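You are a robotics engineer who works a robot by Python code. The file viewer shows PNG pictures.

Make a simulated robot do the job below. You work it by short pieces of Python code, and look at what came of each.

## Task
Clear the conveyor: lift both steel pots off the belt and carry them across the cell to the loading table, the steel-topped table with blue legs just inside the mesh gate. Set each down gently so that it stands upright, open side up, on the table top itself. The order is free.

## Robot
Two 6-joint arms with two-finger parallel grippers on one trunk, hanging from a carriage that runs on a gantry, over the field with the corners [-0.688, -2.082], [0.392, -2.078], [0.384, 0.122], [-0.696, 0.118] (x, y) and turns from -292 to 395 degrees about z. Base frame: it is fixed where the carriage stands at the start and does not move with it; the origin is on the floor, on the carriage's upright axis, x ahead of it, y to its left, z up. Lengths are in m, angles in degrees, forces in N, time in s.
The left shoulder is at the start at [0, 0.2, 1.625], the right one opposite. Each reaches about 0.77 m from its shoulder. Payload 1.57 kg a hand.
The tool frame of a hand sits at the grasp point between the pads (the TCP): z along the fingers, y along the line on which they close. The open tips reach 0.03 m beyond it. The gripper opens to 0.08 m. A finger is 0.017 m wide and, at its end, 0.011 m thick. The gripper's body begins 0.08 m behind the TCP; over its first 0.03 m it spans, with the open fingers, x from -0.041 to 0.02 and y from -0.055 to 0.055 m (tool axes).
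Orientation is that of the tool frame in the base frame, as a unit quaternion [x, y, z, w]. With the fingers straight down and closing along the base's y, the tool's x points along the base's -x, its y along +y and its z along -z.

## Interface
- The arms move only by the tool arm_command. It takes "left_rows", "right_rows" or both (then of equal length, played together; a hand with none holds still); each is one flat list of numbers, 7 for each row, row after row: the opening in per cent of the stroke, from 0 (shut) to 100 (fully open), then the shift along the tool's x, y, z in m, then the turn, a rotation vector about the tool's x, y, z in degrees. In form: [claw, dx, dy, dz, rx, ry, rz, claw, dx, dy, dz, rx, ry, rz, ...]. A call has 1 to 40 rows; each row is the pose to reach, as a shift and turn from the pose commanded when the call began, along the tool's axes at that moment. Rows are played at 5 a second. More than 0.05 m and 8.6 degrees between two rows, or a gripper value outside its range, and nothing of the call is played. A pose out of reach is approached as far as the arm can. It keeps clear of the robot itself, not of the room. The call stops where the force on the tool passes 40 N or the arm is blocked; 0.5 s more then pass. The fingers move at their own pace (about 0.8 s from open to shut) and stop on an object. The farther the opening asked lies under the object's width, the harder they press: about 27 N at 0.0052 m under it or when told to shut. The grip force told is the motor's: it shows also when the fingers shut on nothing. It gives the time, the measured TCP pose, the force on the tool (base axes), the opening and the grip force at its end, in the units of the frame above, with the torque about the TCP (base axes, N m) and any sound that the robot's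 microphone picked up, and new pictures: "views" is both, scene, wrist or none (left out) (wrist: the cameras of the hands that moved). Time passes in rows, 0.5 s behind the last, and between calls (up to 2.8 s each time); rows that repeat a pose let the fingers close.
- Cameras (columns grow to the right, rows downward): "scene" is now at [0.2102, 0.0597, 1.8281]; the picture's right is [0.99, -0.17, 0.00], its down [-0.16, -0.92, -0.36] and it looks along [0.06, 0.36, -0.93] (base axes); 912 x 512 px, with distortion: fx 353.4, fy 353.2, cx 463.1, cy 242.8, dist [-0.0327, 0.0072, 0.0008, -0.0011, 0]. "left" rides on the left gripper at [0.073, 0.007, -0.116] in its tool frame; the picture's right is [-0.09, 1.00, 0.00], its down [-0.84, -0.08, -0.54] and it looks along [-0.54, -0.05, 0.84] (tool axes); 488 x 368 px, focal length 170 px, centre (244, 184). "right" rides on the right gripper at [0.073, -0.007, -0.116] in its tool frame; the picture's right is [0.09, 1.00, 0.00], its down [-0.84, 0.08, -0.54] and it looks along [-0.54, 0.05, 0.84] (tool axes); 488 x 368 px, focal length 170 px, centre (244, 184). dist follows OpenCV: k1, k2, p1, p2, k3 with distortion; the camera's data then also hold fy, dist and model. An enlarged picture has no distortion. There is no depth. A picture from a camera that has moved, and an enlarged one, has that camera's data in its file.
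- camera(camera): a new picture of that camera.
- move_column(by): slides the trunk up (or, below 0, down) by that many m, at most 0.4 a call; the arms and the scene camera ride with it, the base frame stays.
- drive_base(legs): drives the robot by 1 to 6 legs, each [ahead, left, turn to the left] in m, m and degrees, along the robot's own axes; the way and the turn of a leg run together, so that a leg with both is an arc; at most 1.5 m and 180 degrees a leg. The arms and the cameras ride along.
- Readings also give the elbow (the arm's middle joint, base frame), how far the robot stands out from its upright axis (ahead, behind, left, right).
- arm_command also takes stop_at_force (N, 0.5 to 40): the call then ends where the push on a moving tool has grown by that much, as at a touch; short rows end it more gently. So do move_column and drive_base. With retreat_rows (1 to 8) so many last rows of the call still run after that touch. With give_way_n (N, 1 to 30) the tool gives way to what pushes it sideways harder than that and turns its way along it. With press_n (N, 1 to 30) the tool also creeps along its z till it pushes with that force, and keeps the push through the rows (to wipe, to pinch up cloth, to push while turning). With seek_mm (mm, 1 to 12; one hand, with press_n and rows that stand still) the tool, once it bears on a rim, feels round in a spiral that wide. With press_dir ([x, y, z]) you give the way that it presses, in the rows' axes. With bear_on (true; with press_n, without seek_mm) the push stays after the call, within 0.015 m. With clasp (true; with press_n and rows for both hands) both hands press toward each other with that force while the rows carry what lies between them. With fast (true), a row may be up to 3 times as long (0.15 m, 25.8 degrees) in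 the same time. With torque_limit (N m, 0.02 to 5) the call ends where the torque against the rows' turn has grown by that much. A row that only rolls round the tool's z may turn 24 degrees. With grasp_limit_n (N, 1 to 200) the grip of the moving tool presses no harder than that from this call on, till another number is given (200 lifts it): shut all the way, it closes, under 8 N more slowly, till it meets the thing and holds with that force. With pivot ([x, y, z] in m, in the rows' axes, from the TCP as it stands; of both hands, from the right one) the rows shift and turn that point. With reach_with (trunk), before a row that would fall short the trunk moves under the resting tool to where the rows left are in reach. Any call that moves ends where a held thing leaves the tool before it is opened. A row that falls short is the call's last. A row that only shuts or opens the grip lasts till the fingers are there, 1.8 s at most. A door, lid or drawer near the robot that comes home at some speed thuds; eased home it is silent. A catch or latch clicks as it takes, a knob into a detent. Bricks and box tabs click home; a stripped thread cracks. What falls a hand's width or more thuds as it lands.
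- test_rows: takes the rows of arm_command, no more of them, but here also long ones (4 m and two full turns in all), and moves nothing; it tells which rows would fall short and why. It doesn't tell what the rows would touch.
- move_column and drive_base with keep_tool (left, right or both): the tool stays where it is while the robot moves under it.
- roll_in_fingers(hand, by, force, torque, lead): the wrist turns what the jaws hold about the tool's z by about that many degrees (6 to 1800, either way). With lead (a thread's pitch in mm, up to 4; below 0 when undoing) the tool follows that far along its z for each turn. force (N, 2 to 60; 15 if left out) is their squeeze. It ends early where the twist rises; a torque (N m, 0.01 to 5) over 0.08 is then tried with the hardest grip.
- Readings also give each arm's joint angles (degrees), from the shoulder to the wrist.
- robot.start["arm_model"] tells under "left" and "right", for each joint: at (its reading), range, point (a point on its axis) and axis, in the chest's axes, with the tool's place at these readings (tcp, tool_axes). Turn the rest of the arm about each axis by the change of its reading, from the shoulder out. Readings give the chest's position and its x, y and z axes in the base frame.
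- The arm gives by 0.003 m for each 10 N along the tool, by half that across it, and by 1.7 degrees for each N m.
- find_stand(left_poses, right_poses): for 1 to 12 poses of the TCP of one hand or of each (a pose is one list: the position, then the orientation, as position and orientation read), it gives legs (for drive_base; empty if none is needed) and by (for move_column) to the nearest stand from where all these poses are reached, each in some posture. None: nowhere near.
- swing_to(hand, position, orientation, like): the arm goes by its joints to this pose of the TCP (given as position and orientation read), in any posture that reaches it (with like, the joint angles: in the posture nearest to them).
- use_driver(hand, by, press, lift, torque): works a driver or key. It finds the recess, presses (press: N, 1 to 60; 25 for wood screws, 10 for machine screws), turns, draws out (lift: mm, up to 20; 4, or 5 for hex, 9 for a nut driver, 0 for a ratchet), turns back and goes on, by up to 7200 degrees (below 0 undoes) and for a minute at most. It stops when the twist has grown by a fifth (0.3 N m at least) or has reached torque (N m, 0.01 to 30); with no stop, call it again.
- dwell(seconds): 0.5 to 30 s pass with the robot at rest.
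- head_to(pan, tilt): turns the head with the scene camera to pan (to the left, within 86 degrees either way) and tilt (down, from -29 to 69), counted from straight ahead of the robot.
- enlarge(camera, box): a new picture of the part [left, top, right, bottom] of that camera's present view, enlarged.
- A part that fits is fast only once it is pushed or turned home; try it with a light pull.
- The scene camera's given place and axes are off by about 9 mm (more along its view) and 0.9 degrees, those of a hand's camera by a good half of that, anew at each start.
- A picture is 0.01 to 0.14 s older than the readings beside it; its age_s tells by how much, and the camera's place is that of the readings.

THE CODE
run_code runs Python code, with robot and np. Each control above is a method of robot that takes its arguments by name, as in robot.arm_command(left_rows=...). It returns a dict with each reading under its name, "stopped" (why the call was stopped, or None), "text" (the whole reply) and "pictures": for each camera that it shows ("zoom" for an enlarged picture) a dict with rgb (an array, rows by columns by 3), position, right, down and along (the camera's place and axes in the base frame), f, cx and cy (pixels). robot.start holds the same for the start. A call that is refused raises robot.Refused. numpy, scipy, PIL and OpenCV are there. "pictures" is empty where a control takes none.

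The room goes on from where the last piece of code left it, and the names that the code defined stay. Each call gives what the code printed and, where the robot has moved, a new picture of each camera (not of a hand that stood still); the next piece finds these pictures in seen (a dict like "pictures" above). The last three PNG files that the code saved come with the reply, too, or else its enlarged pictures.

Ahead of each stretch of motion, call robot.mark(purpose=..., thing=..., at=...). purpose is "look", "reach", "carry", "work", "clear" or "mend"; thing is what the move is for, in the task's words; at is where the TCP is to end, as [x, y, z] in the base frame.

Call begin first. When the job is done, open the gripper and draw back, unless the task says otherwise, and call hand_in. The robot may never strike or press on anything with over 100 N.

Request:
begin()

```text
The code runs in /workdir/runs/start0.
time: 0.0
left_position: [0.2287, 0.2011, 0.9994]
left_orientation: [0.0, 0.969, -0.001, 0.247]
left_force: [0.2, 0.3, -0.4]
left_ft_torque: [-0.01, -0.01, -0.04]
left_width: 0.0802
left_gripper_force: 0.1
left_joint angles: [0.0, -20.7, 0.0, 84.8, 0.0, -35.5, 0.0]
left_elbow: [-0.0761, 0.1983, 1.3308]
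right_position: [0.2718, 0.0427, 1.0002]
right_orientation: [0.0, 1.0, 0.0, -0.001]
right_force: [0.4, -1.0, 0.8]
right_ft_torque: [-0.02, 0.0, -0.02]
right_width: 0.0799
right_gripper_force: 0.1
right_joint angles: [-41.8, 32.5, 0.0, 22.5, 0.0, -55.0, 41.8]
right_elbow: [0.1421, -0.0712, 1.3879]
trunk travel left (down, up): [-0.624, 0.012]
robot x, y, heading: [-0.0007, -0.0005, 0.1]
stands out: [0.323, 0.135, 0.263, 0.289]
chest position: [-0.0001, 0.0007, 1.6255]
chest axes: [[1.0, 0.0, 0.0], [0.0, 1.0, 0.0], [0.0, 0.0, 1.0]]
head pan, tilt: [80.4, 68.8]
at 0 s; pictures: scene, right, left
```

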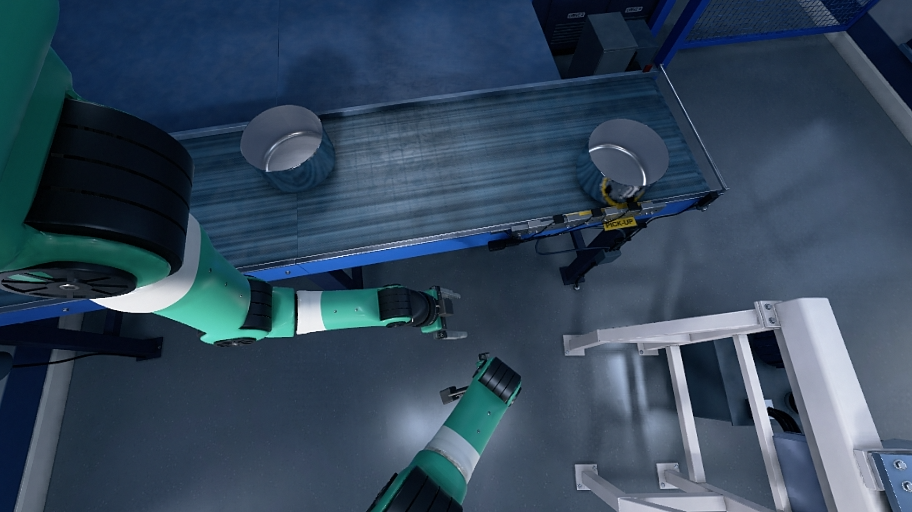

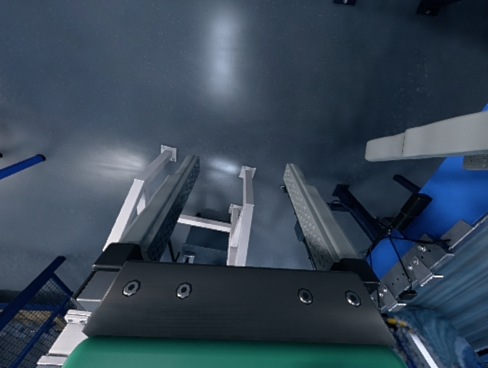

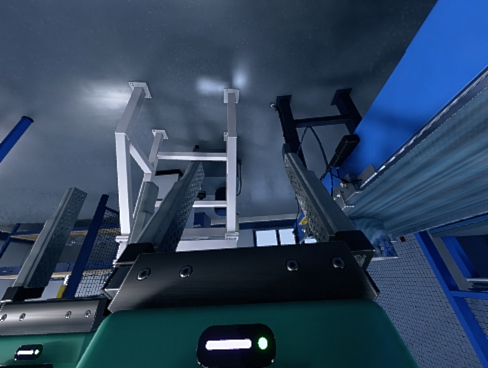

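```python
import json
from PIL import Image
st=robot.start
for k,v in st.items():
    if k not in('pictures','text'): print(k,v)
for n,p in st['pictures'].items():
    print(n,{k:v for k,v in p.items() if k!='rgb'})
S0=st['pictures']['scene']
z1=robot.enlarge(camera='scene',box=[210,85,370,205])
z2=robot.enlarge(camera='scene',box=[550,105,710,245])
print({k:v for k,v in z1['pictures']['zoom'].items() if k!='rgb'}, z1['pictures']['zoom']['rgb'].shape)
```

```text
stopped None
time 0.0
left_position [0.2287, 0.2011, 0.9994]
left_orientation [0.0, 0.969, -0.001, 0.247]
left_force [0.2, 0.3, -0.4]
left_ft_torque [-0.01, -0.01, -0.04]
left_width 0.0802
left_gripper_force 0.1
left_joint angles [0.0, -20.7, 0.0, 84.8, 0.0, -35.5, 0.0]
left_elbow [-0.0761, 0.1983, 1.3308]
right_position [0.2718, 0.0427, 1.0002]
right_orientation [0.0, 1.0, 0.0, -0.001]
right_force [0.4, -1.0, 0.8]
right_ft_torque [-0.02, 0.0, -0.02]
right_width 0.0799
right_gripper_force 0.1
right_joint angles [-41.8, 32.5, 0.0, 22.5, 0.0, -55.0, 41.8]
right_elbow [0.1421, -0.0712, 1.3879]
trunk travel left (down, up) [-0.624, 0.012]
robot x, y, heading [-0.0007, -0.0005, 0.1]
stands out [0.323, 0.135, 0.263, 0.289]
chest position [-0.0001, 0.0007, 1.6255]
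chest axes [[1.0, 0.0, 0.0], [0.0, 1.0, 0.0], [0.0, 0.0, 1.0]]
head pan, tilt [80.4, 68.8]
arm_model {'left': {'at': [0.01, -20.67, 0.0, 84.81, 0.01, -35.49, -0.02], 'range': [[-107.0, 107.0], [-66.0, 124.0], [0.0, 0.0], [2.0, 147.0], [-164.0, 164.0], [-55.0, 115.0], [-172.0, 172.0]], 'point': [[0.0, 0.1996, 0.0952], [0.0, 0.1996, 0.0], [-0.0321, 0.1996, -0.085], [-0.0757, 0.1996, -0.2952], [-0.0225, 0.1996, -0.3581], [0.1213, 0.1996, -0.4278], [0.1549, 0.1996, -0.4892]], 'axis': [[0.0, 0.0, 1.0], [0.0001, -1.0, 0.0], [0.0, 0.0, 0.0], [0.0001, -1.0, 0.0], [-0.8999, -0.0001, 0.4362], [0.0002, -1.0, 0.0001], [-0.4794, 0.0, 0.8776]], 'slides': [False, False, False, False, False, False, False], 'tcp': [0.2292, 0.1996, -0.6252], 'tool_axes': [[-0.8776, 0.0001, -0.4794], [0.0001, 1.0, 0.0], [0.4794, 0.0, -0.8776]]}, 'right': {'at': [-41.77, 32.47, 0.0, 22.54, 0.0, -55.0, 41.77], 'range': [[-107.0, 107.0], [-66.0, 124.0], [0.0, 0.0], [2.0, 147.0], [-164.0, 164.0], [-55.0, 115.0], [-172.0, 172.0]], 'point': [[0.0, -0.1996, 0.0952], [0.0, -0.1996, 0.0], [0.0364, -0.1671, -0.0766], [0.1423, -0.0725, -0.2376], [0.174, -0.0442, -0.3081], [0.2716, 0.0431, -0.3998], [0.2717, 0.0431, -0.4698]], 'axis': [[0.0, 0.0, -1.0], [0.6662, -0.7458, 0.0], [0.0, 0.0, 0.0], [0.6662, -0.7458, 0.0], [0.611, 0.5457, -0.5735], [0.6662, -0.7458, 0.0], [0.0001, 0.0001, -1.0]], 'slides': [False, False, False, False, False, False, False], 'tcp': [0.2717, 0.0431, -0.6248], 'tool_axes': [[-1.0, 0.0, -0.0001], [0.0, 1.0, 0.0001], [0.0001, 0.0001, -1.0]]}}
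scene {'position': array([0.2102, 0.0597, 1.8281]), 'right': array([ 0.9859, -0.1674,  0.    ]), 'down': array([-0.156 , -0.9189, -0.3624]), 'along': array([ 0.0607,  0.3572, -0.932 ]), 'f': 353.4, 'cx': 463.1, 'cy': 242.8, 'fy': 353.2, 'dist': array([-0.0327,  0.0072,  0.0008, -0.0011,  0.    ]), 'model': 'radial', 'age_s': 0.044}
right {'position': array([0.1975, 0.0357, 1.117 ]), 'right': array([-0.0916,  0.9957,  0.    ]), 'down': array([0.8371, 0.077 , 0.5416]), 'along': array([ 0.5393,  0.0497, -0.8406]), 'f': 170.2, 'cx': 244.0, 'cy': 184.0, 'age_s': 0.035}
left {'position': array([0.1083, 0.2048, 1.0677]), 'right': array([0.0805, 0.9957, 0.0453]), 'down': array([ 0.474 , -0.0782,  0.877 ]), 'along': array([ 0.8768, -0.0491, -0.4783]), 'f': 170.2, 'cx': 244.0, 'cy': 184.0, 'age_s': 0.038}
{'position': array([0.2102, 0.0597, 1.8281]), 'right': array([ 0.9859, -0.1674,  0.    ]), 'down': array([-0.156 , -0.9189, -0.3624]), 'along': array([ 0.0607,  0.3572, -0.932 ]), 'f': 1471.8, 'cx': 1187.0, 'cy': 671.5, 'age_s': 0.044} (514, 912, 3)
at 0 s; pictures: 002_zoom.png, 003_zoom.png
```

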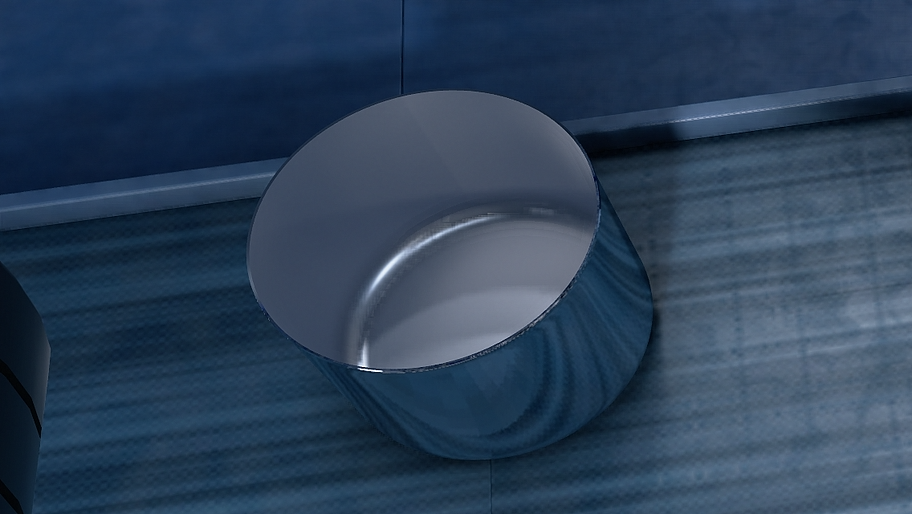

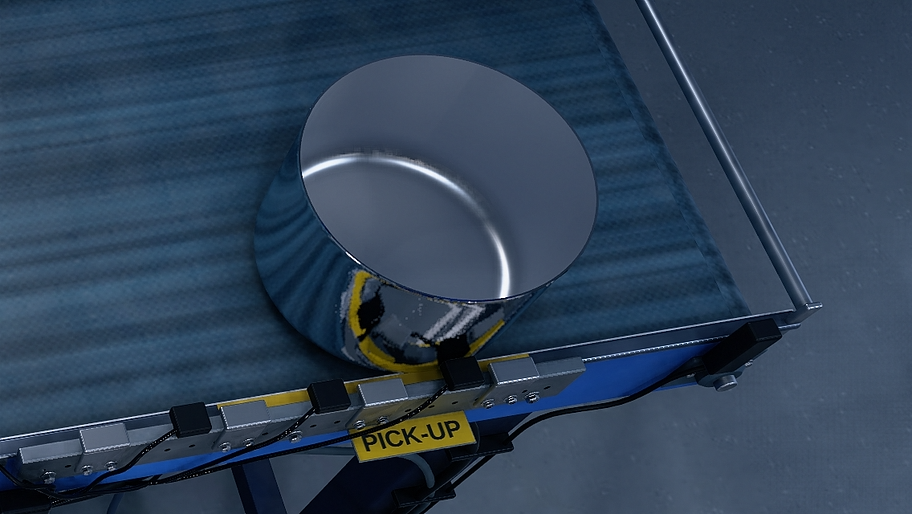

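```python
import pickle
Z1=z1['pictures']['zoom'];Z2=z2['pictures']['zoom']
Image.fromarray(S0['rgb']).save('s0.png')
zc=robot.enlarge(camera='scene',box=[456,0,912,256])['pictures']['zoom']
zd=robot.enlarge(camera='scene',box=[100,50,556,306])['pictures']['zoom']
robot.mark(purpose='look',thing='loading table',at=[0.2287,0.2011,0.9994])
r=robot.head_to(pan=-80,tilt=35)
print(r['text'])
S1=r['pictures']['scene']
print({k:v for k,v in S1.items() if k!='rgb'})
```

```text
time: 2.9
left_position: [0.2287, 0.2011, 0.9994]
left_orientation: [0.0, 0.969, -0.001, 0.247]
left_force: [1.1, 0.9, 1.0]
left_ft_torque: [-0.04, 0.02, 0.03]
left_width: 0.0802
left_gripper_force: 0.2
left_joint angles: [0.0, -20.7, 0.0, 84.8, 0.0, -35.5, 0.0]
left_elbow: [-0.0761, 0.1983, 1.3308]
right_position: [0.2718, 0.0427, 1.0002]
right_orientation: [0.0, 1.0, 0.0, -0.001]
right_force: [-0.2, 0.6, -0.3]
right_ft_torque: [0.0, -0.04, 0.02]
right_width: 0.0799
right_gripper_force: 0.1
right_joint angles: [-41.8, 32.5, 0.0, 22.5, 0.0, -55.0, 41.8]
right_elbow: [0.1421, -0.0712, 1.3879]
trunk travel left (down, up): [-0.624, 0.012]
robot x, y, heading: [-0.0007, -0.0005, 0.1]
stands out: [0.323, 0.135, 0.263, 0.289]
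chest position: [-0.0001, 0.0007, 1.6255]
chest axes: [[1.0, 0.0, 0.0], [0.0, 1.0, 0.0], [0.0, 0.0, 1.0]]
head pan, tilt: [-80.1, 34.9]
{'position': array([ 0.2171, -0.0971,  1.8765]), 'right': array([-0.985 , -0.1727,  0.    ]), 'down': array([-0.099 ,  0.5642, -0.8197]), 'along': array([ 0.1416, -0.8073, -0.5728]), 'f': 353.4, 'cx': 463.1, 'cy': 242.8, 'fy': 353.2, 'dist': array([-0.0327,  0.0072,  0.0008, -0.0011,  0.    ]), 'model': 'radial', 'age_s': 0.042}
at 3 s; pictures: scene, s0.png
```

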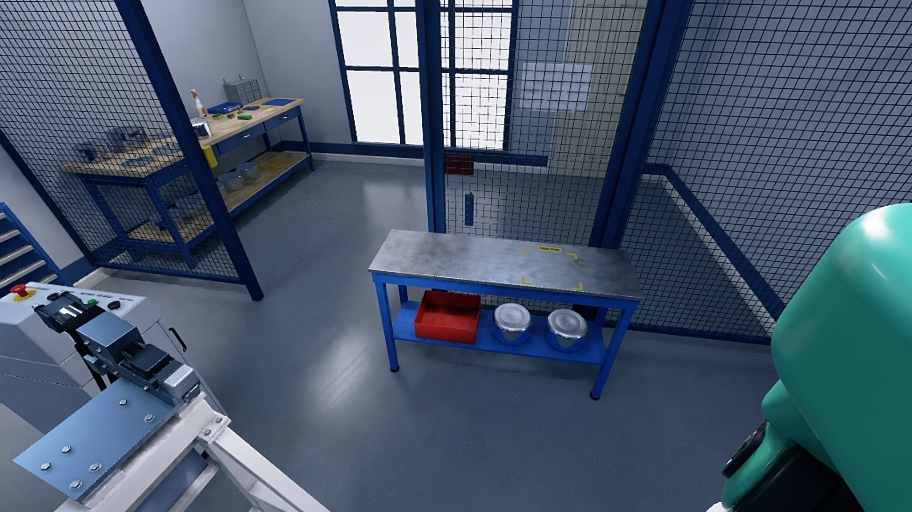

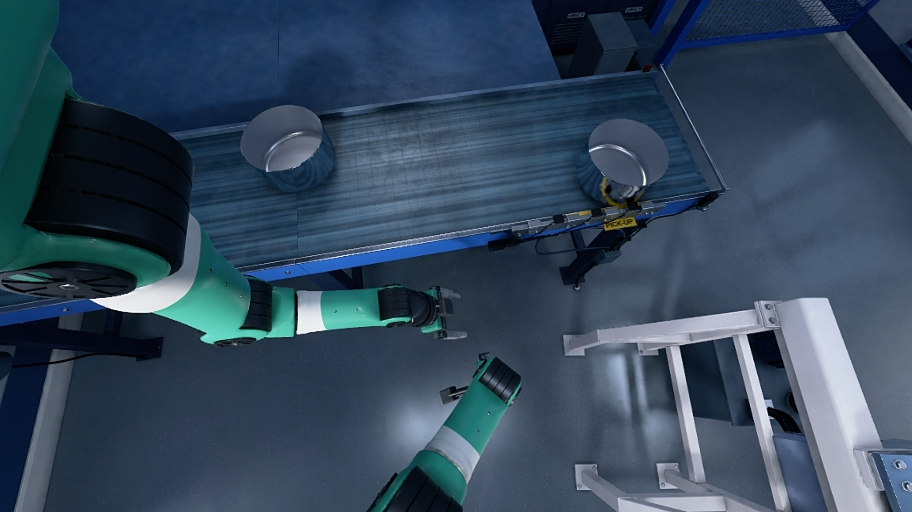

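```python
import cv2
def ray(P,u,v):
    x=(u-P['cx'])/P['f']; y=(v-P['cy'])/P.get('fy',P['f'])
    if P.get('dist') is not None:
        q=cv2.undistortPoints(np.array([[[x,y]]],float),np.eye(3),np.array(P['dist'],float))[0,0]; x,y=q
    d=np.array(P['along'])+x*np.array(P['right'])+y*np.array(P['down'])
    return d/np.linalg.norm(d)
def onz(P,u,v,z):
    d=ray(P,u,v); o=np.array(P['position']); return o+d*(z-o[2])/d[2]
def proj(P,X):
    X=np.atleast_2d(X)-np.array(P['position'])
    c=np.stack([X@P['right'],X@P['down'],X@P['along']],1)
    if P.get('dist') is not None:
        K=np.array([[P['f'],0,P['cx']],[0,P.get('fy',P['f']),P['cy']],[0,0,1]])
        return cv2.projectPoints(c,np.zeros(3),np.zeros(3),K,np.array(P['dist'],float))[0][:,0]
    return np.stack([P['cx']+P['f']*c[:,0]/c[:,2],P['cy']+P['f']*c[:,1]/c[:,2]],1)
T1=robot.enlarge(camera='scene',box=[340,210,680,410])['pictures']['zoom']
T2=robot.enlarge(camera='scene',box=[490,225,650,315])['pictures']['zoom']
T3=robot.enlarge(camera='scene',box=[0,250,400,512])['pictures']['zoom']
print(onz(S1,394,370,0),onz(S1,595,398,0))
for z in (.7,.75,.8,.85,.9):
    print(z,[onz(S1,u,v,z).round(3)[:2] for u,v in [(370,269),(641,297),(627,251),(392,229)]])
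```

```text
[ 0.86273996 -1.32646104  0.        ] [-0.33229201 -1.34363897  0.        ]
0.7 [array([ 0.949, -1.434]), array([-0.413, -1.456]), array([-0.422, -1.836]), array([ 0.965, -1.826])]
0.75 [array([ 0.918, -1.377]), array([-0.386, -1.398]), array([-0.395, -1.763]), array([ 0.933, -1.753])]
0.8 [array([ 0.887, -1.32 ]), array([-0.359, -1.34 ]), array([-0.367, -1.689]), array([ 0.902, -1.679])]
0.85 [array([ 0.856, -1.263]), array([-0.333, -1.282]), array([-0.34 , -1.615]), array([ 0.87 , -1.606])]
0.9 [array([ 0.824, -1.206]), array([-0.306, -1.225]), array([-0.313, -1.541]), array([ 0.838, -1.532])]
at 3 s; pictures: 008_zoom.png, 009_zoom.png, 010_zoom.png
```

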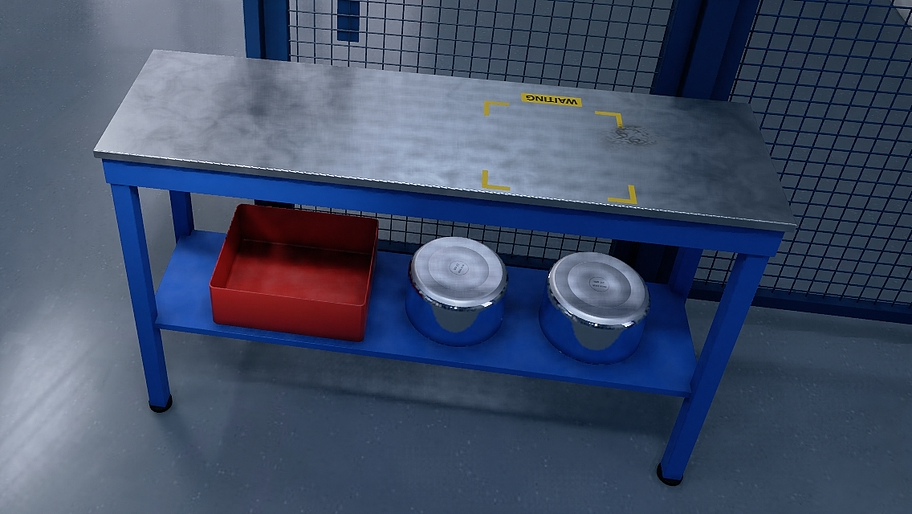

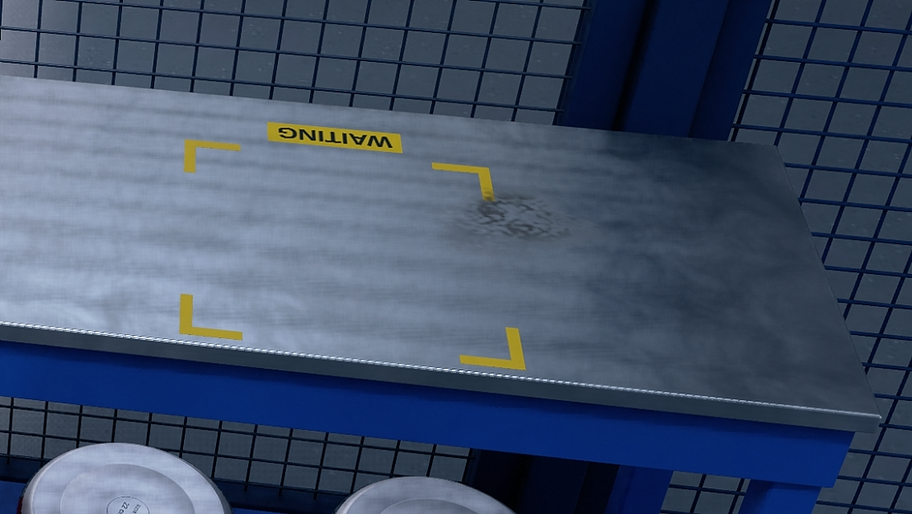

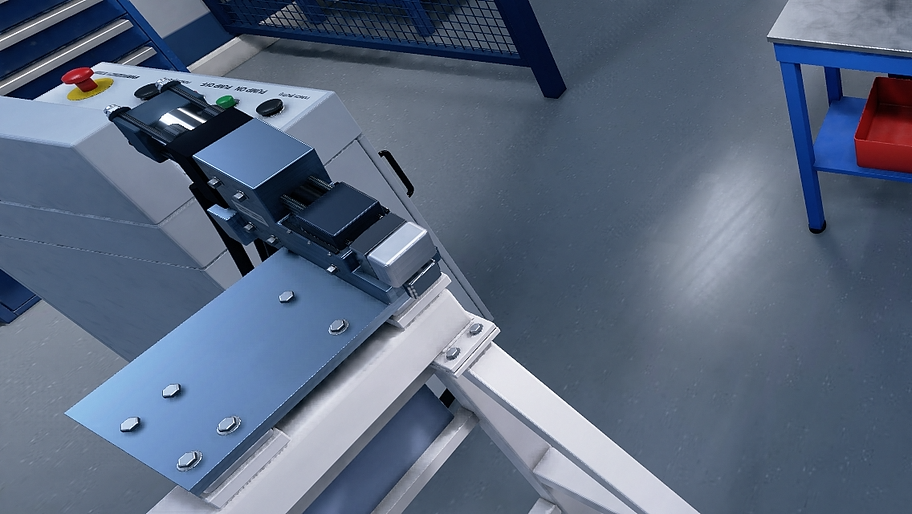

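```python
L1=robot.enlarge(camera='left',box=[290,100,488,300])['pictures']['zoom']
R1=robot.enlarge(camera='right',box=[320,180,488,368])['pictures']['zoom']
Image.fromarray(L1['rgb']).save('L1.png');Image.fromarray(R1['rgb']).save('R1.png');Image.fromarray(zc['rgb']).save('zc.png')
print(L1['rgb'].shape,R1['rgb'].shape,zc['rgb'].shape)
```

```text
(368, 488, 3) (368, 488, 3) (514, 912, 3)
at 3 s; pictures: L1.png, R1.png, zc.png
```

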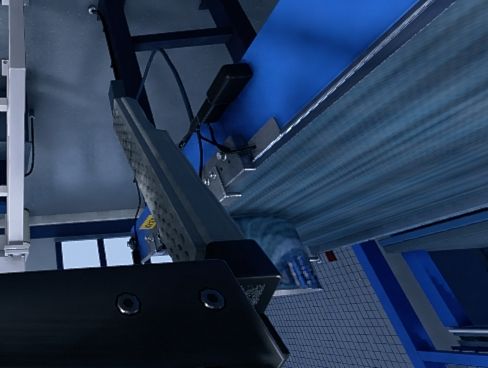

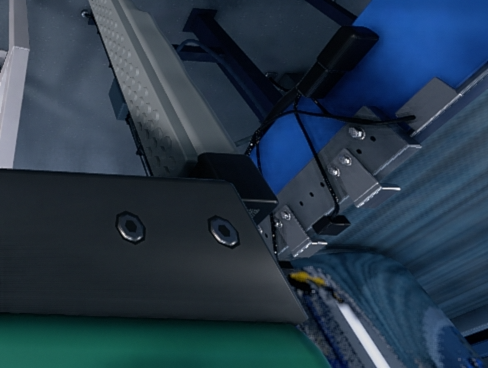

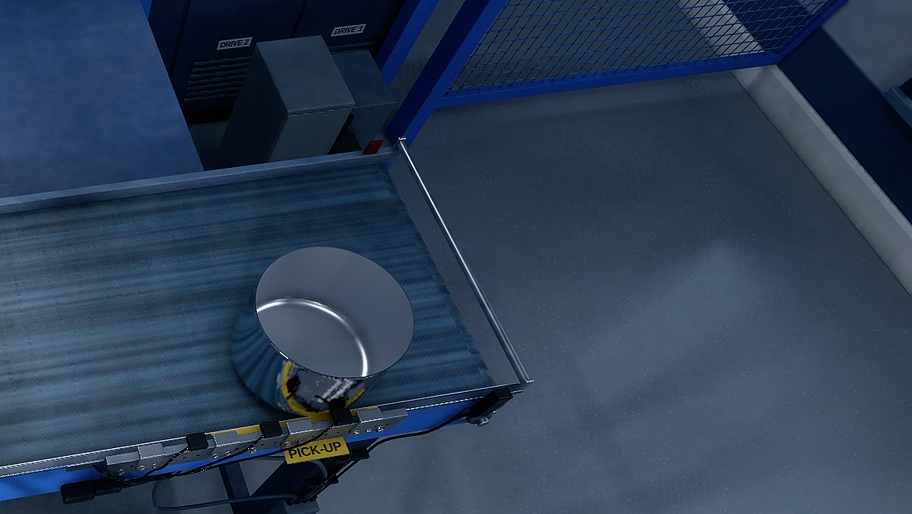

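```python
def tri(obs):
    A=np.zeros((3,3));b=np.zeros(3)
    for P,u,v in obs:
        d=ray(P,u,v);M=np.eye(3)-np.outer(d,d);A+=M;b+=M@np.array(P['position'])
    X=np.linalg.solve(A,b)
    return X.round(4),[round(float(np.linalg.norm(np.cross(X-P['position'],ray(P,u,v)))),4) for P,u,v in obs]
print('reflector',tri([(zc,372,147),(L1,331,256)]))
print('plug',tri([(zc,62,494),(L1,238,70),(R1,365,35)]))
print('sensor1',tri([(zc,196,440),(R1,331,226)]))
from scipy.optimize import least_squares
def fitc(P,pts,z):
    X=np.array([onz(P,u,v,z) for u,v in pts])[:,:2]
    f=lambda p:np.linalg.norm(X-p[:2],axis=1)-p[2]
    s=least_squares(f,[*X.mean(0),.1]);return s.x.round(4),np.abs(s.fun).max().round(4)
rim1=[(247,255),(262,198),(300,148),(350,113),(402,95),(450,90),(500,96),(560,124),(590,165),(599,210),(590,255),(560,298),(520,333),(470,358),(420,370),(380,371),(330,361),(280,330),(256,295)]
rim2=[(300,150),(310,112),(340,79),(380,60),(420,55),(470,61),(520,82),(565,120),(590,160),(597,200),(590,240),(565,272),(520,296),(480,301),(430,295),(380,276),(335,240),(308,195)]
base1=[(652,300),(650,340),(630,380),(590,420),(540,449),(490,460),(450,459),(410,448)]
base2=[(254,235),(257,268),(275,305),(305,338),(345,360)]
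for z in (.9,.95,1.0,1.05,1.1):
    print(z,fitc(Z1,rim1,z),fitc(Z2,rim2,z))
for z in (.8,.85,.9,.95):
    print('b',z,fitc(Z1,base1,z),fitc(Z2,base2,z))
```

```text
reflector (array([0.9905, 0.9027, 0.9488]), [0.0134, 0.0134])
plug (array([0.3543, 0.3986, 0.8583]), [0.0133, 0.0074, 0.0085])
sensor1 (array([0.5463, 0.4196, 0.9442]), [0.0099, 0.0099])
0.9 (array([-0.2444,  0.8761,  0.1321]), np.float64(0.0021)) (array([0.8412, 0.6355, 0.1285]), np.float64(0.0012))
0.95 (array([-0.22  ,  0.8322,  0.125 ]), np.float64(0.002)) (array([0.8072, 0.6045, 0.1216]), np.float64(0.0011))
1.0 (array([-0.1955,  0.7882,  0.1178]), np.float64(0.0019)) (array([0.7732, 0.5734, 0.1146]), np.float64(0.0011))
1.05 (array([-0.171 ,  0.7442,  0.1107]), np.float64(0.0017)) (array([0.7392, 0.5424, 0.1077]), np.float64(0.001))
1.1 (array([-0.1465,  0.7002,  0.1036]), np.float64(0.0016)) (array([0.7052, 0.5114, 0.1008]), np.float64(0.0009))
b 0.8 (array([-0.2306,  0.8494,  0.1254]), np.float64(0.001)) (array([0.8198, 0.6183, 0.1231]), np.float64(0.0006))
b 0.85 (array([-0.2092,  0.811 ,  0.1193]), np.float64(0.001)) (array([0.7901, 0.5911, 0.1171]), np.float64(0.0006))
b 0.9 (array([-0.1877,  0.7726,  0.1132]), np.float64(0.0009)) (array([0.7605, 0.5639, 0.1111]), np.float64(0.0006))
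b 0.95 (array([-0.1663,  0.7341,  0.1071]), np.float64(0.0009)) (array([0.7308, 0.5368, 0.1051]), np.float64(0.0005))
at 3 s; pictures: none, as the robot has not moved
```

```python
from scipy.spatial.transform import Rotation as Rot
LS=st['pictures']['left'];RS=st['pictures']['right']
print('feet',[onz(S0,u,v,0).round(3) for u,v in [(574,345),(586,477),(667,475),(648,350)]])
print('feet R',[onz(RS,u,v,0).round(3) for u,v in [(247,172),(168,153)]],'feet L',[onz(LS,u,v,0).round(3) for u,v in [(231,95),(139,88)]])
print('plate N',tri([(S0,768,314),(LS,231,236)]))
for z in (.9,1.0,1.1,1.2,1.3):
    print(z,'S0',[onz(S0,u,v,z).round(2)[:2] for u,v in [(600,332),(768,314),(820,300),(868,452),(880,510)]],'S1',[onz(S1,u,v,z).round(2)[:2] for u,v in [(211,429),(198,380),(15,460),(80,500),(140,512)]])
print('wall base',[onz(S0,u,v,0).round(2) for u,v in [(80,320),(62,420),(42,510)]],[onz(S1,u,v,0).round(2) for u,v in [(257,298),(640,330),(770,345)]])
print('near rail',[onz(S0,u,v,.93).round(3) for u,v in [(250,267),(400,243),(500,229),(722,190)]])
print('far rail',[onz(S0,u,v,.93).round(3) for u,v in [(180,131),(400,99),(640,69)]])
AM=st['arm_model']
def fk(side,q,chest=np.array([0,0.0007,1.6255]),h=0,pts=False):
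    m=AM[side];R=np.eye(3);t=np.zeros(3);P=[]
    for i in range(7):
        a=np.array(m['axis'][i]);p=np.array(m['point'][i]);P.append(R@p+t)
        if np.linalg.norm(a)<.5: continue
        Ri=Rot.from_rotvec(a/np.linalg.norm(a)*np.radians(q[i]-m['at'][i])).as_matrix()
        t=R@(p-Ri@p)+t;R=R@Ri
    H=Rot.from_euler('z',h,degrees=True).as_matrix()
    X=H@(R@np.array(m['tcp'])+t)+chest;O=H@R@np.array(m['tool_axes']).T
    return (X,O,[H@p+chest for p in P]) if pts else (X,O)
print(fk('left',st['left_joint angles']),fk('right',st['right_joint angles']))
for th in (0,8,12,15,20):
  for j4 in (10,20,30,40):
    j6=-52;j2=th-j6-j4
    X,O=fk('left',[0,j2,0,j4,0,j6,0]);print(th,j2,j4,X.round(3),O[:,2].round(2))
```

```text
feet [array([0.786, 0.125, 0.   ]), array([ 0.684, -0.439,  0.   ]), array([ 1.048, -0.498,  0.   ]), array([1.148, 0.036, 0.   ])]
feet R [array([0.806, 0.114, 0.   ]), array([ 0.706, -0.451,  0.   ])] feet L [array([0.815, 0.109, 0.   ]), array([ 0.705, -0.456,  0.   ])]
plate N (array([1.0673, 0.0715, 0.8674]), [0.0075, 0.0075])
0.9 S0 [array([0.58, 0.11]), array([1.04, 0.08]), array([1.2 , 0.09]), array([ 1.13, -0.27]), array([ 1.09, -0.38])] S1 [array([ 0.99, -0.46]), array([ 1.15, -0.59]), array([ 1.44, -0.3 ]), array([ 1.18, -0.25]), array([ 1.01, -0.26])]
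1.0 S0 [array([0.54, 0.11]), array([0.95, 0.08]), array([1.1 , 0.08]), array([ 1.03, -0.23]), array([ 0.99, -0.33])] S1 [array([ 0.91, -0.42]), array([ 1.05, -0.54]), array([ 1.31, -0.28]), array([ 1.08, -0.24]), array([ 0.93, -0.24])]
1.1 S0 [array([0.5, 0.1]), array([0.86, 0.07]), array([0.99, 0.08]), array([ 0.93, -0.2 ]), array([ 0.9 , -0.28])] S1 [array([ 0.83, -0.39]), array([ 0.96, -0.49]), array([ 1.19, -0.26]), array([ 0.98, -0.22]), array([ 0.85, -0.23])]
1.2 S0 [array([0.46, 0.1 ]), array([0.77, 0.07]), array([0.88, 0.08]), array([ 0.83, -0.16]), array([ 0.8 , -0.23])] S1 [array([ 0.75, -0.35]), array([ 0.86, -0.44]), array([ 1.06, -0.24]), array([ 0.88, -0.21]), array([ 0.77, -0.21])]
1.3 S0 [array([0.42, 0.09]), array([0.68, 0.07]), array([0.78, 0.08]), array([ 0.73, -0.13]), array([ 0.71, -0.19])] S1 [array([ 0.67, -0.31]), array([ 0.77, -0.39]), array([ 0.94, -0.21]), array([ 0.78, -0.19]), array([ 0.69, -0.19])]
wall base [array([-1.72,  0.67, -0.  ]), array([-1.71,  0.19,  0.  ]), array([-1.71, -0.17,  0.  ])] [array([ 2.1 , -1.75,  0.  ]), array([-0.7 , -1.92,  0.  ]), array([-1.55, -1.92,  0.  ])]
near rail [array([-0.306,  0.431,  0.93 ]), array([0.099, 0.432, 0.93 ]), array([0.376, 0.427, 0.93 ]), array([1.051, 0.441, 0.93 ])]
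far rail [array([-0.554,  0.932,  0.93 ]), array([0.15 , 0.935, 0.93 ]), array([0.978, 0.936, 0.93 ])]
(array([0.22878052, 0.20028282, 1.00010809]), array([[-8.78018026e-01,  4.43025640e-05,  4.78633966e-01],
       [ 4.62255737e-05,  1.00000000e+00,  1.77229867e-05],
       [-4.78633967e-01, -1.02643694e-05, -8.78018022e-01]])) (array([0.27161522, 0.0439801 , 1.00076966]), array([[-1.00000000e+00,  5.44905110e-09, -3.01555242e-05],
       [-4.05979687e-09,  1.00000000e+00, -1.62872972e-05],
       [ 3.01555241e-05, -1.62872973e-05, -1.00000001e+00]]))
0 42 10 [0.392 0.2   1.027] [-0.  0. -1.]
0 32 20 [0.354 0.2   0.99 ] [-0.  0. -1.]
0 22 30 [0.309 0.2   0.961] [-0.  0. -1.]
0 12 40 [0.26 0.2  0.94] [-0.  0. -1.]
8 50 10 [0.472 0.2   1.087] [ 0.14  0.   -0.99]
8 40 20 [0.439 0.2   1.046] [ 0.14  0.   -0.99]
8 30 30 [0.399 0.2   1.011] [ 0.14  0.   -0.99]
8 20 40 [0.353 0.2   0.983] [ 0.14  0.   -0.99]
12 54 10 [0.508 0.2   1.121] [ 0.21  0.   -0.98]
12 44 20 [0.478 0.2   1.078] [ 0.21  0.   -0.98]
12 34 30 [0.441 0.2   1.04 ] [ 0.21  0.   -0.98]
12 24 40 [0.397 0.2   1.009] [ 0.21  0.   -0.98]
15 57 10 [0.534 0.2   1.149] [ 0.26  0.   -0.97]
15 47 20 [0.506 0.2   1.103] [ 0.26  0.   -0.97]
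15 37 30 [0.471 0.2   1.064] [ 0.26  0.   -0.97]
15 27 40 [0.429 0.2   1.031] [ 0.26  0.   -0.97]
20 62 10 [0.573 0.2   1.197] [ 0.34  0.   -0.94]
20 52 20 [0.55 0.2  1.15] [ 0.34  0.   -0.94]
20 42 30 [0.518 0.2   1.107] [ 0.34  0.   -0.94]
20 32 40 [0.479 0.2   1.07 ] [ 0.34  0.   -0.94]
at 3 s; pictures: none, as the robot has not moved
```

```python
def brief(r):
    for k in ('stopped','time','left_position','left_orientation','left_force','left_ft_torque','left_width','left_gripper_force','left_joint angles','right_position','right_orientation','right_force','right_ft_torque','right_width','right_gripper_force','right_joint angles','trunk travel left (down, up)','robot x, y, heading','chest position'):
        print(k,r.get(k))
    for k in r:
        if 'sound' in k or 'heard' in k: print(k,r[k])
robot.mark(purpose='look',thing='steel pots on the belt',at=[0.2287,0.2011,0.9994])
r=robot.head_to(pan=25,tilt=58)
S2=r['pictures']['scene']
print({k:v for k,v in S2.items() if k!='rgb'})
print(proj(S2,[[.745,.55,1.04],[-.175,.75,1.04]]))
u,v=proj(S2,[[.745,.55,0.98]])[0]
Z3=robot.enlarge(camera='scene',box=[int(u-90),int(v-60),int(u+90),int(v+60)])['pictures']['zoom']
```

```text
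{'position': array([0.2686, 0.032 , 1.8409]), 'right': array([ 0.4231, -0.9061,  0.    ]), 'down': array([-0.7687, -0.3589, -0.5294]), 'along': array([ 0.4797,  0.224 , -0.8484]), 'f': 353.4, 'cx': 463.1, 'cy': 242.8, 'fy': 353.2, 'dist': array([-0.0327,  0.0072,  0.0008, -0.0011,  0.    ]), 'model': 'radial', 'age_s': 0.024}
[[370.86531719 198.73606193]
 [  5.5011484  519.68815244]]
at 5 s; pictures: scene, 014_zoom.png
```

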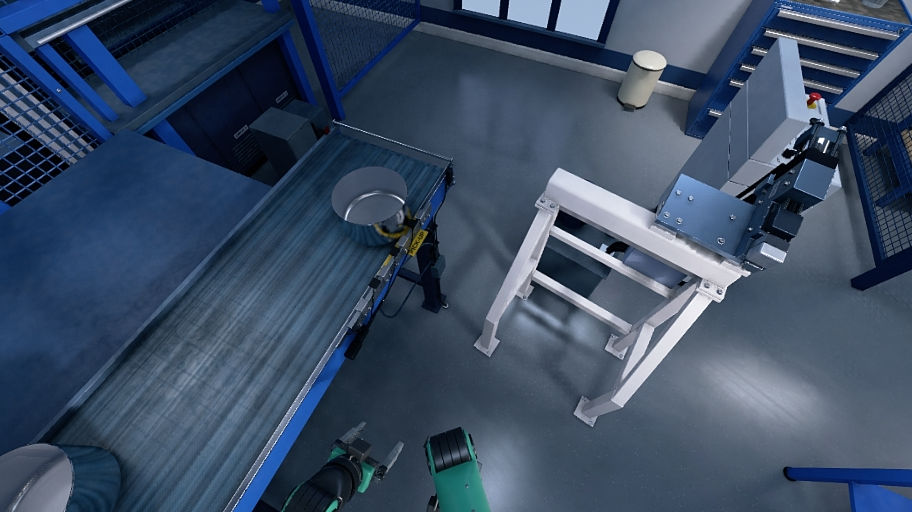

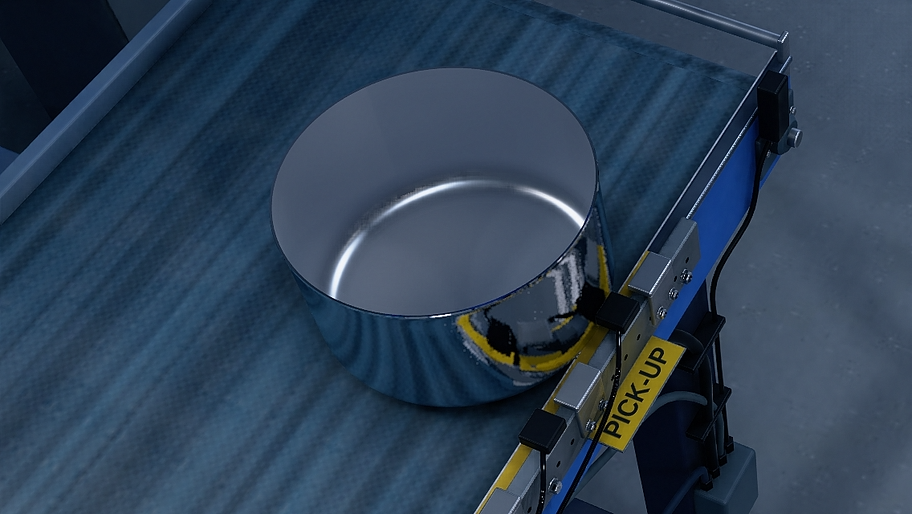

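```python
S2a=robot.enlarge(camera='scene',box=[440,250,740,440])['pictures']['zoom']
Ra=robot.enlarge(camera='right',box=[130,110,290,230])['pictures']['zoom']
La=robot.enlarge(camera='left',box=[110,50,310,200])['pictures']['zoom']
def matches(A,B,z=0.5):
    sift=cv2.SIFT_create(4000,contrastThreshold=0.01)
    ga=cv2.cvtColor(A['rgb'],cv2.COLOR_RGB2GRAY);gb=cv2.cvtColor(B['rgb'],cv2.COLOR_RGB2GRAY)
    ka,da=sift.detectAndCompute(ga,None);kb,db=sift.detectAndCompute(gb,None)
    ms=cv2.BFMatcher().knnMatch(da,db,k=2);out=[]
    for m,n in ms:
        if m.distance<.75*n.distance:
            pa=ka[m.queryIdx].pt;pb=kb[m.trainIdx].pt
            if np.degrees(np.arccos(np.clip(ray(A,*pa)@ray(B,*pb),-1,1)))<9: out.append((pa,pb))
    return out
M={}
for nm,(A,B) in dict(a=(S0,S2),b=(S1,S2),c=(Z2,Z3),d=(zc,S2),e=(T3,S2),f=(zc,Z3)).items():
    M[nm]=(A,B,matches(A,B));print(nm,len(M[nm][2]))
```

```text
a 371
b 14
c 945
d 185
e 19
f 198
at 5 s; pictures: 016_zoom.png, 017_zoom.png, 018_zoom.png
```

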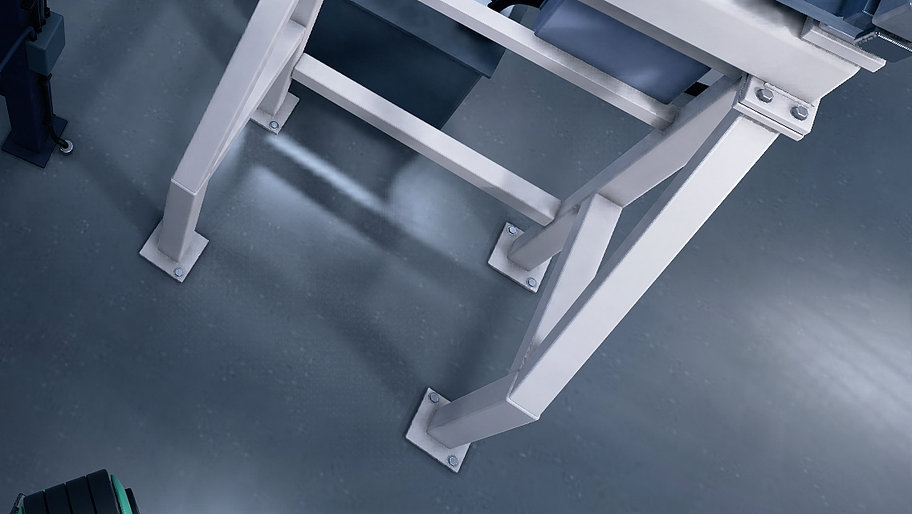

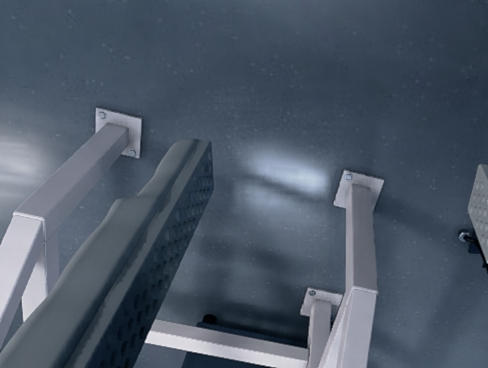

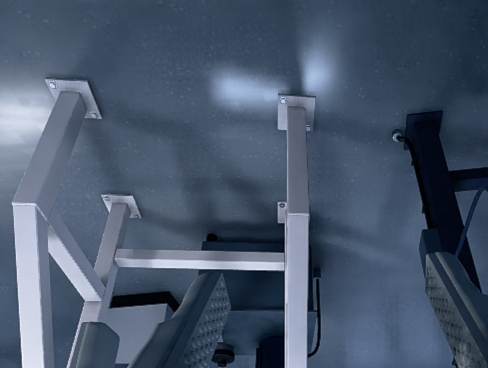

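```python
def corr(P,e):
    B=np.stack([P['right'],P['down'],P['along']],1).astype(float)
    U,_,Vt=np.linalg.svd(B);B=U@Vt
    B2=B@Rot.from_rotvec(np.radians(e[:3])).as_matrix()
    Q=dict(P);Q['position']=np.array(P['position'])+B@(np.array(e[3:6])/1000);Q['right'],Q['down'],Q['along']=B2.T
    return Q
def rays(P,uv):
    uv=np.array(uv,float);x=np.stack([(uv[:,0]-P['cx'])/P['f'],(uv[:,1]-P['cy'])/P.get('fy',P['f'])],1)
    if P.get('dist') is not None: x=cv2.undistortPoints(x[:,None],np.eye(3),np.array(P['dist'],float))[:,0]
    d=np.array(P['along'])+x[:,:1]*np.array(P['right'])+x[:,1:]*np.array(P['down'])
    return d/np.linalg.norm(d,axis=1)[:,None]
tracks=[ ([('s',S2a,178,273),('r',Ra,348,177),('l',La,283,100)],0.015),
 ([('s',S2a,434,398),('r',Ra,133,154),('l',La,92,115)],0.015),
 ([('s',S2a,453,461),('r',Ra,102,115),('l',La,52,85)],0.015),
 ([('s',S2a,274,125),('r',Ra,312,293),('l',La,282,205)],0.015),
 ([('s',S2a,532,283),('l',La,108,199)],0.015),
 ([('s',S2a,66,146),('r',Ra,464,236),('l',La,397,136)],None),
 ([('s',zc,372,147),('l',L1,331,256)],None),
 ([('s',zc,196,441),('s',Z3,541,428),('r',R1,333,224)],None)]
def trix(obs):
    A=np.zeros((3,3));b=np.zeros(3)
    for P,u,v in obs:
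        d=ray(P,u,v);Mx=np.eye(3)-np.outer(d,d);A+=Mx;b+=Mx@np.array(P['position'])
    return np.linalg.solve(A,b)
sig=np.array([.55,.55,.55,4,4,7]+[.3,.3,.3,2.3,2.3,4]*2)
def resid(p,show=False):
    E={'s':p[:6],'l':p[6:12],'r':p[12:18]};out=[p/sig]
    for nm,(A,B,m) in M.items():
        A2=corr(A,E['s']);B2=corr(B,E['s']);m=m[::max(1,len(m)//120)]
        a=rays(A2,[x[0] for x in m]);b=rays(B2,[x[1] for x in m]);t=B2['position']-A2['position'];t/=np.linalg.norm(t)
        n=np.cross(t,a);n/=np.linalg.norm(n,axis=1)[:,None]
        e=(n*b).sum(1)*min(A['f'],B['f'])/0.8;out.append(np.sign(e)*np.sqrt(np.log1p(e**2))*0.6)
        if show:print(nm,np.median(np.abs(e)).round(2))
    for obs,z in tracks:
        o=[(corr(P,E[c]),u,v) for c,P,u,v in obs];X=trix(o)
        if z is not None: out.append([(X[2]-z)/.005])
        e=np.concatenate([proj(P,X)[0]-[u,v] for P,u,v in o]);out.append(e/1.5)
        if show:print(X.round(3),e.round(1))
    return np.concatenate(out)
s=least_squares(resid,np.zeros(18),x_scale=sig);print(s.x.round(2));resid(s.x,True)
print(np.sqrt(np.diag(np.linalg.inv(s.jac.T@s.jac))).round(2))
ES,EL,ER=s.x[:6],s.x[6:12],s.x[12:]
rim3=[(271,205),(281,160),(312,119),(360,88),(410,72),(460,67),(510,77),(560,105),(588,140),(596,180),(586,220),(560,257),(520,287),(470,310),(420,317),(370,312),(320,290),(285,252)]
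for z in (1.0,1.02,1.04,1.06):
    print(z,fitc(corr(Z1,ES),rim1,z)[0],fitc(corr(Z2,ES),rim2,z)[0],fitc(corr(Z3,ES),rim3,z)[0])
```

```text
[ 5.000e-02  4.500e-01 -1.810e+00  1.381e+01  5.392e+01 -9.183e+01
  1.130e+00 -1.390e+00 -1.680e+00 -1.030e+00 -2.520e+00 -2.851e+01
  1.950e+00 -1.880e+00  9.200e-01 -1.626e+01  7.070e+00  2.110e+00]
a 0.73
b 3.47
c 1.97
d 0.68
e 4.62
f 1.18
[0.704 0.038 0.048] [ 1.4 -3.8  3.5 -4.1 -3.   1.3]
[ 0.713 -0.48   0.01 ] [-3.1 -2.2 -4.2  1.2  0.5 -1.9]
[ 0.629 -0.542 -0.001] [-3.8 -3.4 -4.8  1.9 -0.4 -3.3]
[ 1.092 -0.031  0.005] [ 5.   3.4  5.1  1.4 -0.4 -0.2]
[ 1.009 -0.605  0.007] [-0.  -0.1 -0.  -0. ]
[0.84  0.34  0.045] [ 8.8 -0.1  8.8 -4.4 -1.1  2. ]
[1.103 0.986 0.888] [1.3 1.7 2.  0.3]
[0.598 0.404 0.912] [ 6.2 -8.4 -5.6 25.8 -7.2  3.6]
[0.07 0.11 0.21 1.11 2.32 2.14 0.14 0.17 0.18 2.17 2.18 2.89 0.15 0.15
 0.21 2.07 2.09 3.14]
1.0 [-0.2271  0.7393  0.1251] [0.8266 0.5505 0.1259] [0.7263 0.5606 0.1217]
1.02 [-0.2173  0.7222  0.1223] [0.8128 0.5377 0.1231] [0.7142 0.5475 0.119 ]
1.04 [-0.2075  0.7051  0.1195] [0.799  0.5248 0.1203] [0.7022 0.5345 0.1162]
1.06 [-0.1977  0.688   0.1167] [0.7852 0.5119 0.1174] [0.6901 0.5214 0.1135]
at 5 s; pictures: none, as the robot has not moved
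```

```python
resid(np.zeros(18),True)
for nm,(A,B,m) in M.items():
    print(nm,len(m),len(set(x[1] for x in m)))
for P in (S2a,Ra,La,Z3,zc,L1,R1): print({k:v for k,v in P.items() if k!='rgb'})
```

```text
a 5.24
b 7.01
c 20.16
d 5.83
e 6.89
f 10.87
[0.731 0.096 0.083] [7.6 5.4 4.9 1.  2.4 0.5]
[ 0.718 -0.381  0.086] [3.2 5.7 1.7 1.2 2.4 1.3]
[ 0.637 -0.434  0.081] [2.5 4.9 2.5 2.  0.9 0.5]
[1.093 0.033 0.064] [7.8 6.  3.6 1.7 2.9 0.1]
[ 0.994 -0.495  0.075] [2.1 3.4 2.3 1. ]
[0.878 0.395 0.062] [10.4  4.7  4.4  1.2  4.6 -0.8]
[0.99  0.903 0.949] [5.4 5.6 7.2 0.6]
[0.599 0.442 0.93 ] [ 34.2 -12.7 -48.   83.9 -11.2   9.1]
a 371 347
b 14 14
c 945 878
d 185 173
e 19 17
f 198 176
{'position': array([0.2686, 0.032 , 1.8409]), 'right': array([ 0.4231, -0.9061,  0.    ]), 'down': array([-0.7687, -0.3589, -0.5294]), 'along': array([ 0.4797,  0.224 , -0.8484]), 'f': 930.5, 'cx': 111.7, 'cy': -18.9, 'age_s': 0.024}
{'position': array([0.1975, 0.0357, 1.117 ]), 'right': array([-0.0916,  0.9958,  0.    ]), 'down': array([0.8371, 0.077 , 0.5416]), 'along': array([ 0.5393,  0.0497, -0.8406]), 'f': 519.1, 'cx': 347.7, 'cy': 226.7, 'age_s': 0.016}
{'position': array([0.1083, 0.2048, 1.0677]), 'right': array([0.0805, 0.9957, 0.0453]), 'down': array([ 0.474 , -0.0783,  0.877 ]), 'along': array([ 0.8768, -0.0491, -0.4783]), 'f': 415.3, 'cx': 327.0, 'cy': 328.0, 'age_s': 0.019}
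{'position': array([0.2686, 0.032 , 1.8409]), 'right': array([ 0.4231, -0.9061,  0.    ]), 'down': array([-0.7687, -0.3589, -0.5294]), 'along': array([ 0.4797,  0.224 , -0.8484]), 'f': 1499.6, 'cx': 833.0, 'cy': 393.5, 'age_s': 0.024}
{'position': array([0.2102, 0.0597, 1.8281]), 'right': array([ 0.9859, -0.1674,  0.    ]), 'down': array([-0.156 , -0.9189, -0.3624]), 'along': array([ 0.0607,  0.3572, -0.932 ]), 'f': 676.7, 'cx': 13.5, 'cy': 487.3, 'age_s': 0.044}
{'position': array([0.1083, 0.2048, 1.0677]), 'right': array([0.0805, 0.9957, 0.0453]), 'down': array([ 0.4741, -0.0783,  0.877 ]), 'along': array([ 0.8768, -0.0491, -0.4783]), 'f': 313.1, 'cx': 39.0, 'cy': 154.6, 'age_s': 0.036}
{'position': array([0.1975, 0.0357, 1.117 ]), 'right': array([-9.160e-02,  9.958e-01,  1.000e-04]), 'down': array([0.8371, 0.077 , 0.5417]), 'along': array([ 0.5393,  0.0497, -0.8406]), 'f': 333.1, 'cx': 10.4, 'cy': 7.8, 'age_s': 0.033}
at 5 s; pictures: none, as the robot has not moved
```

```python
tracks[-1]=([('s',zc,196,441),('r',R1,333,224)],None)
def resid(p,show=False,c=1.0):
    E={'s':p[:6],'l':p[6:12],'r':p[12:18]};out=[p/sig]
    for nm,(A,B,m) in M.items():
        A2=corr(A,E['s']);B2=corr(B,E['s']);m=m[::max(1,len(m)//120)]
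        a=rays(A2,[x[0] for x in m]);b=rays(B2,[x[1] for x in m]);t=B2['position']-A2['position'];t/=np.linalg.norm(t)
        n=np.cross(t,a);n/=np.linalg.norm(n,axis=1)[:,None]
        e=(n*b).sum(1)*min(A['f'],B['f'])/0.8;out.append(c*np.sign(e)*np.sqrt(np.log1p((e/c)**2))*0.5)
        if show:print(nm,np.median(np.abs(e)).round(2))
    for obs,z in tracks:
        o=[(corr(P,E[c_]),u,v) for c_,P,u,v in obs];X=trix(o)
        if z is not None: out.append([(X[2]-z)/.005])
        e=np.concatenate([proj(P,X)[0]-[u,v] for P,u,v in o]);out.append(e/1.5)
        if show:print(X.round(3),e.round(1))
    return np.concatenate(out)
np.set_printoptions(suppress=True,linewidth=160)
p=np.zeros(18)
for c in (20,5,1.5):
    s=least_squares(lambda p:resid(p,False,c),p,x_scale=sig,diff_step=None,jac='3-point');p=s.x;print(p.round(2),s.cost)
resid(p,True)
print(np.sqrt(np.diag(np.linalg.inv(s.jac.T@s.jac))).round(2))
ES,EL,ER=p[:6],p[6:12],p[12:]
for z in (1.0,1.02,1.04,1.06):
    print(z,fitc(corr(Z1,ES),rim1,z)[0],fitc(corr(Z2,ES),rim2,z)[0],fitc(corr(Z3,ES),rim3,z)[0])
```

```text
[ 0.57  1.44  0.59 -5.52  8.36  2.55 -0.18  0.01  0.43  0.94 -0.22 -2.89 -0.39 -0.13  0.18  0.16  0.48 -1.73] 1286.825979366454
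[ 0.26  1.02  0.33  1.86  3.25  4.   -0.01  0.16  0.26  1.07 -0.41 -3.46 -0.24 -0.04  0.04  0.13  0.37 -1.35] 299.83827560563583
[ 0.18  0.9   0.22  3.52  2.48  4.29  0.05  0.21  0.19  1.12 -0.47 -3.77 -0.19 -0.01 -0.01  0.14  0.31 -1.3 ] 77.33758198304821
a 0.25
b 0.25
c 0.17
d 0.32
e 1.9
f 0.26
[0.768 0.09  0.016] [ 0.6  0.1  0.6 -0.1 -0.1  0.1]
[ 0.752 -0.414  0.02 ] [-0.1  0.3 -0.9 -0.4  1.   0.4]
[ 0.667 -0.471  0.013] [-0.   0.2  0.1  0.5 -0.3 -0.4]
[1.14  0.023 0.012] [ 0.1  0.1 -0.   0.   0.1  0. ]
[ 1.037 -0.536  0.013] [-0.9 -1.4 -0.9 -0.4]
[0.912 0.401 0.014] [ 0.4  0.5 -0.2  0.3  0.5 -0.2]
[1.017 0.916 0.947] [0.5 0.5 0.7 0. ]
[0.558 0.422 0.942] [ 0.1  0.   0.1 -0. ]
[0.06 0.06 0.1  1.2  2.85 5.03 0.13 0.15 0.15 2.19 2.18 3.07 0.15 0.14 0.2  2.14 2.08 3.27]
1.0 [-0.1695  0.7828  0.1162] [0.7949 0.5697 0.1157] [0.7941 0.5705 0.1154]
1.02 [-0.1602  0.7652  0.1133] [0.7808 0.5573 0.1128] [0.7815 0.5575 0.1126]
1.04 [-0.1509  0.7476  0.1105] [0.7667 0.5449 0.11  ] [0.769  0.5446 0.1098]
1.06 [-0.1416  0.73    0.1077] [0.7525 0.5325 0.1072] [0.7565 0.5316 0.1071]
at 5 s; pictures: none, as the robot has not moved
```

```python
cur=r
def pose(side,rr=None):
    rr=rr or cur
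    return np.array(rr[side+'_position']),Rot.from_quat(rr[side+'_orientation']).as_matrix()
def mkrows(side,poses,claw,rr=None):
    p0,R0=pose(side,rr);out=[]
    if np.isscalar(claw): claw=[claw]*len(poses)
    for c,(p,R) in zip(claw,poses):
        out+=[float(c),*(R0.T@(p-p0)).tolist(),*Rot.from_matrix(R0.T@R).as_rotvec(degrees=True).tolist()]
    return out
def ease(n):
    t=np.arange(1,n+1)/n;return t*t*(3-2*t)
def jpath(side,q1,n,rr=None):
    rr=rr or cur
    q0=np.array(rr[side+'_joint angles']);ch=np.array(rr['chest position']);h=rr['robot x, y, heading'][2]
    ca=np.array(rr['chest axes']);h=np.degrees(np.arctan2(ca[0][1],ca[0][0]))
    p0,R0=pose(side,rr);X0,O0=fk(side,q0,ch,h);out=[]
    for t in ease(n):
        X,O=fk(side,q0+(np.array(q1)-q0)*t,ch,h);out.append((X+(p0-X0),O))
    return out
def steps(rows):
    a=np.vstack([np.zeros(7),np.array(rows).reshape(-1,7)]);R=Rot.from_rotvec(a[:,4:],degrees=True)
    return np.linalg.norm(np.diff(a[:,1:4],axis=0),axis=1).max().round(3),np.degrees((R[:-1].inv()*R[1:]).magnitude()).max().round(1)
qL=[65,52,0,11,0,-53,0];qR=[14,52,0,11,0,-53,0]
PL=jpath('left',qL,17);PR=jpath('right',qR,17)
for a,b in zip(PL,PR):print(a[0].round(3),b[0].round(3))
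rl=mkrows('left',PL,100);rr_=mkrows('right',PR,100);print(steps(rl),steps(rr_))
print(robot.test_rows(left_rows=rl,right_rows=rr_)['text'])
```

```text
[0.232 0.204 0.998] [0.275 0.041 1.001]
[0.24  0.212 0.995] [0.285 0.036 1.004]
[0.253 0.225 0.99 ] [0.3   0.027 1.008]
[0.269 0.244 0.985] [0.319 0.015 1.013]
[0.286 0.27  0.982] [ 0.34  -0.002  1.02 ]
[0.302 0.303 0.981] [ 0.364 -0.024  1.027]
[0.315 0.341 0.984] [ 0.387 -0.05   1.036]
[0.322 0.385 0.991] [ 0.41  -0.08   1.045]
[0.323 0.43  1.001] [ 0.429 -0.113  1.054]
[0.317 0.476 1.014] [ 0.446 -0.149  1.064]
[0.303 0.52  1.031] [ 0.459 -0.185  1.073]
[0.285 0.559 1.048] [ 0.468 -0.219  1.082]
[0.264 0.591 1.066] [ 0.474 -0.252  1.09 ]
[0.243 0.616 1.082] [ 0.477 -0.279  1.097]
[0.225 0.634 1.095] [ 0.478 -0.301  1.102]
[0.213 0.644 1.103] [ 0.478 -0.314  1.105]
[0.208 0.648 1.107] [ 0.478 -0.319  1.107]
(np.float64(0.048), np.float64(6.0)) (np.float64(0.04), np.float64(1.6))
every row is in reach
at 5 s; pictures: scene
```

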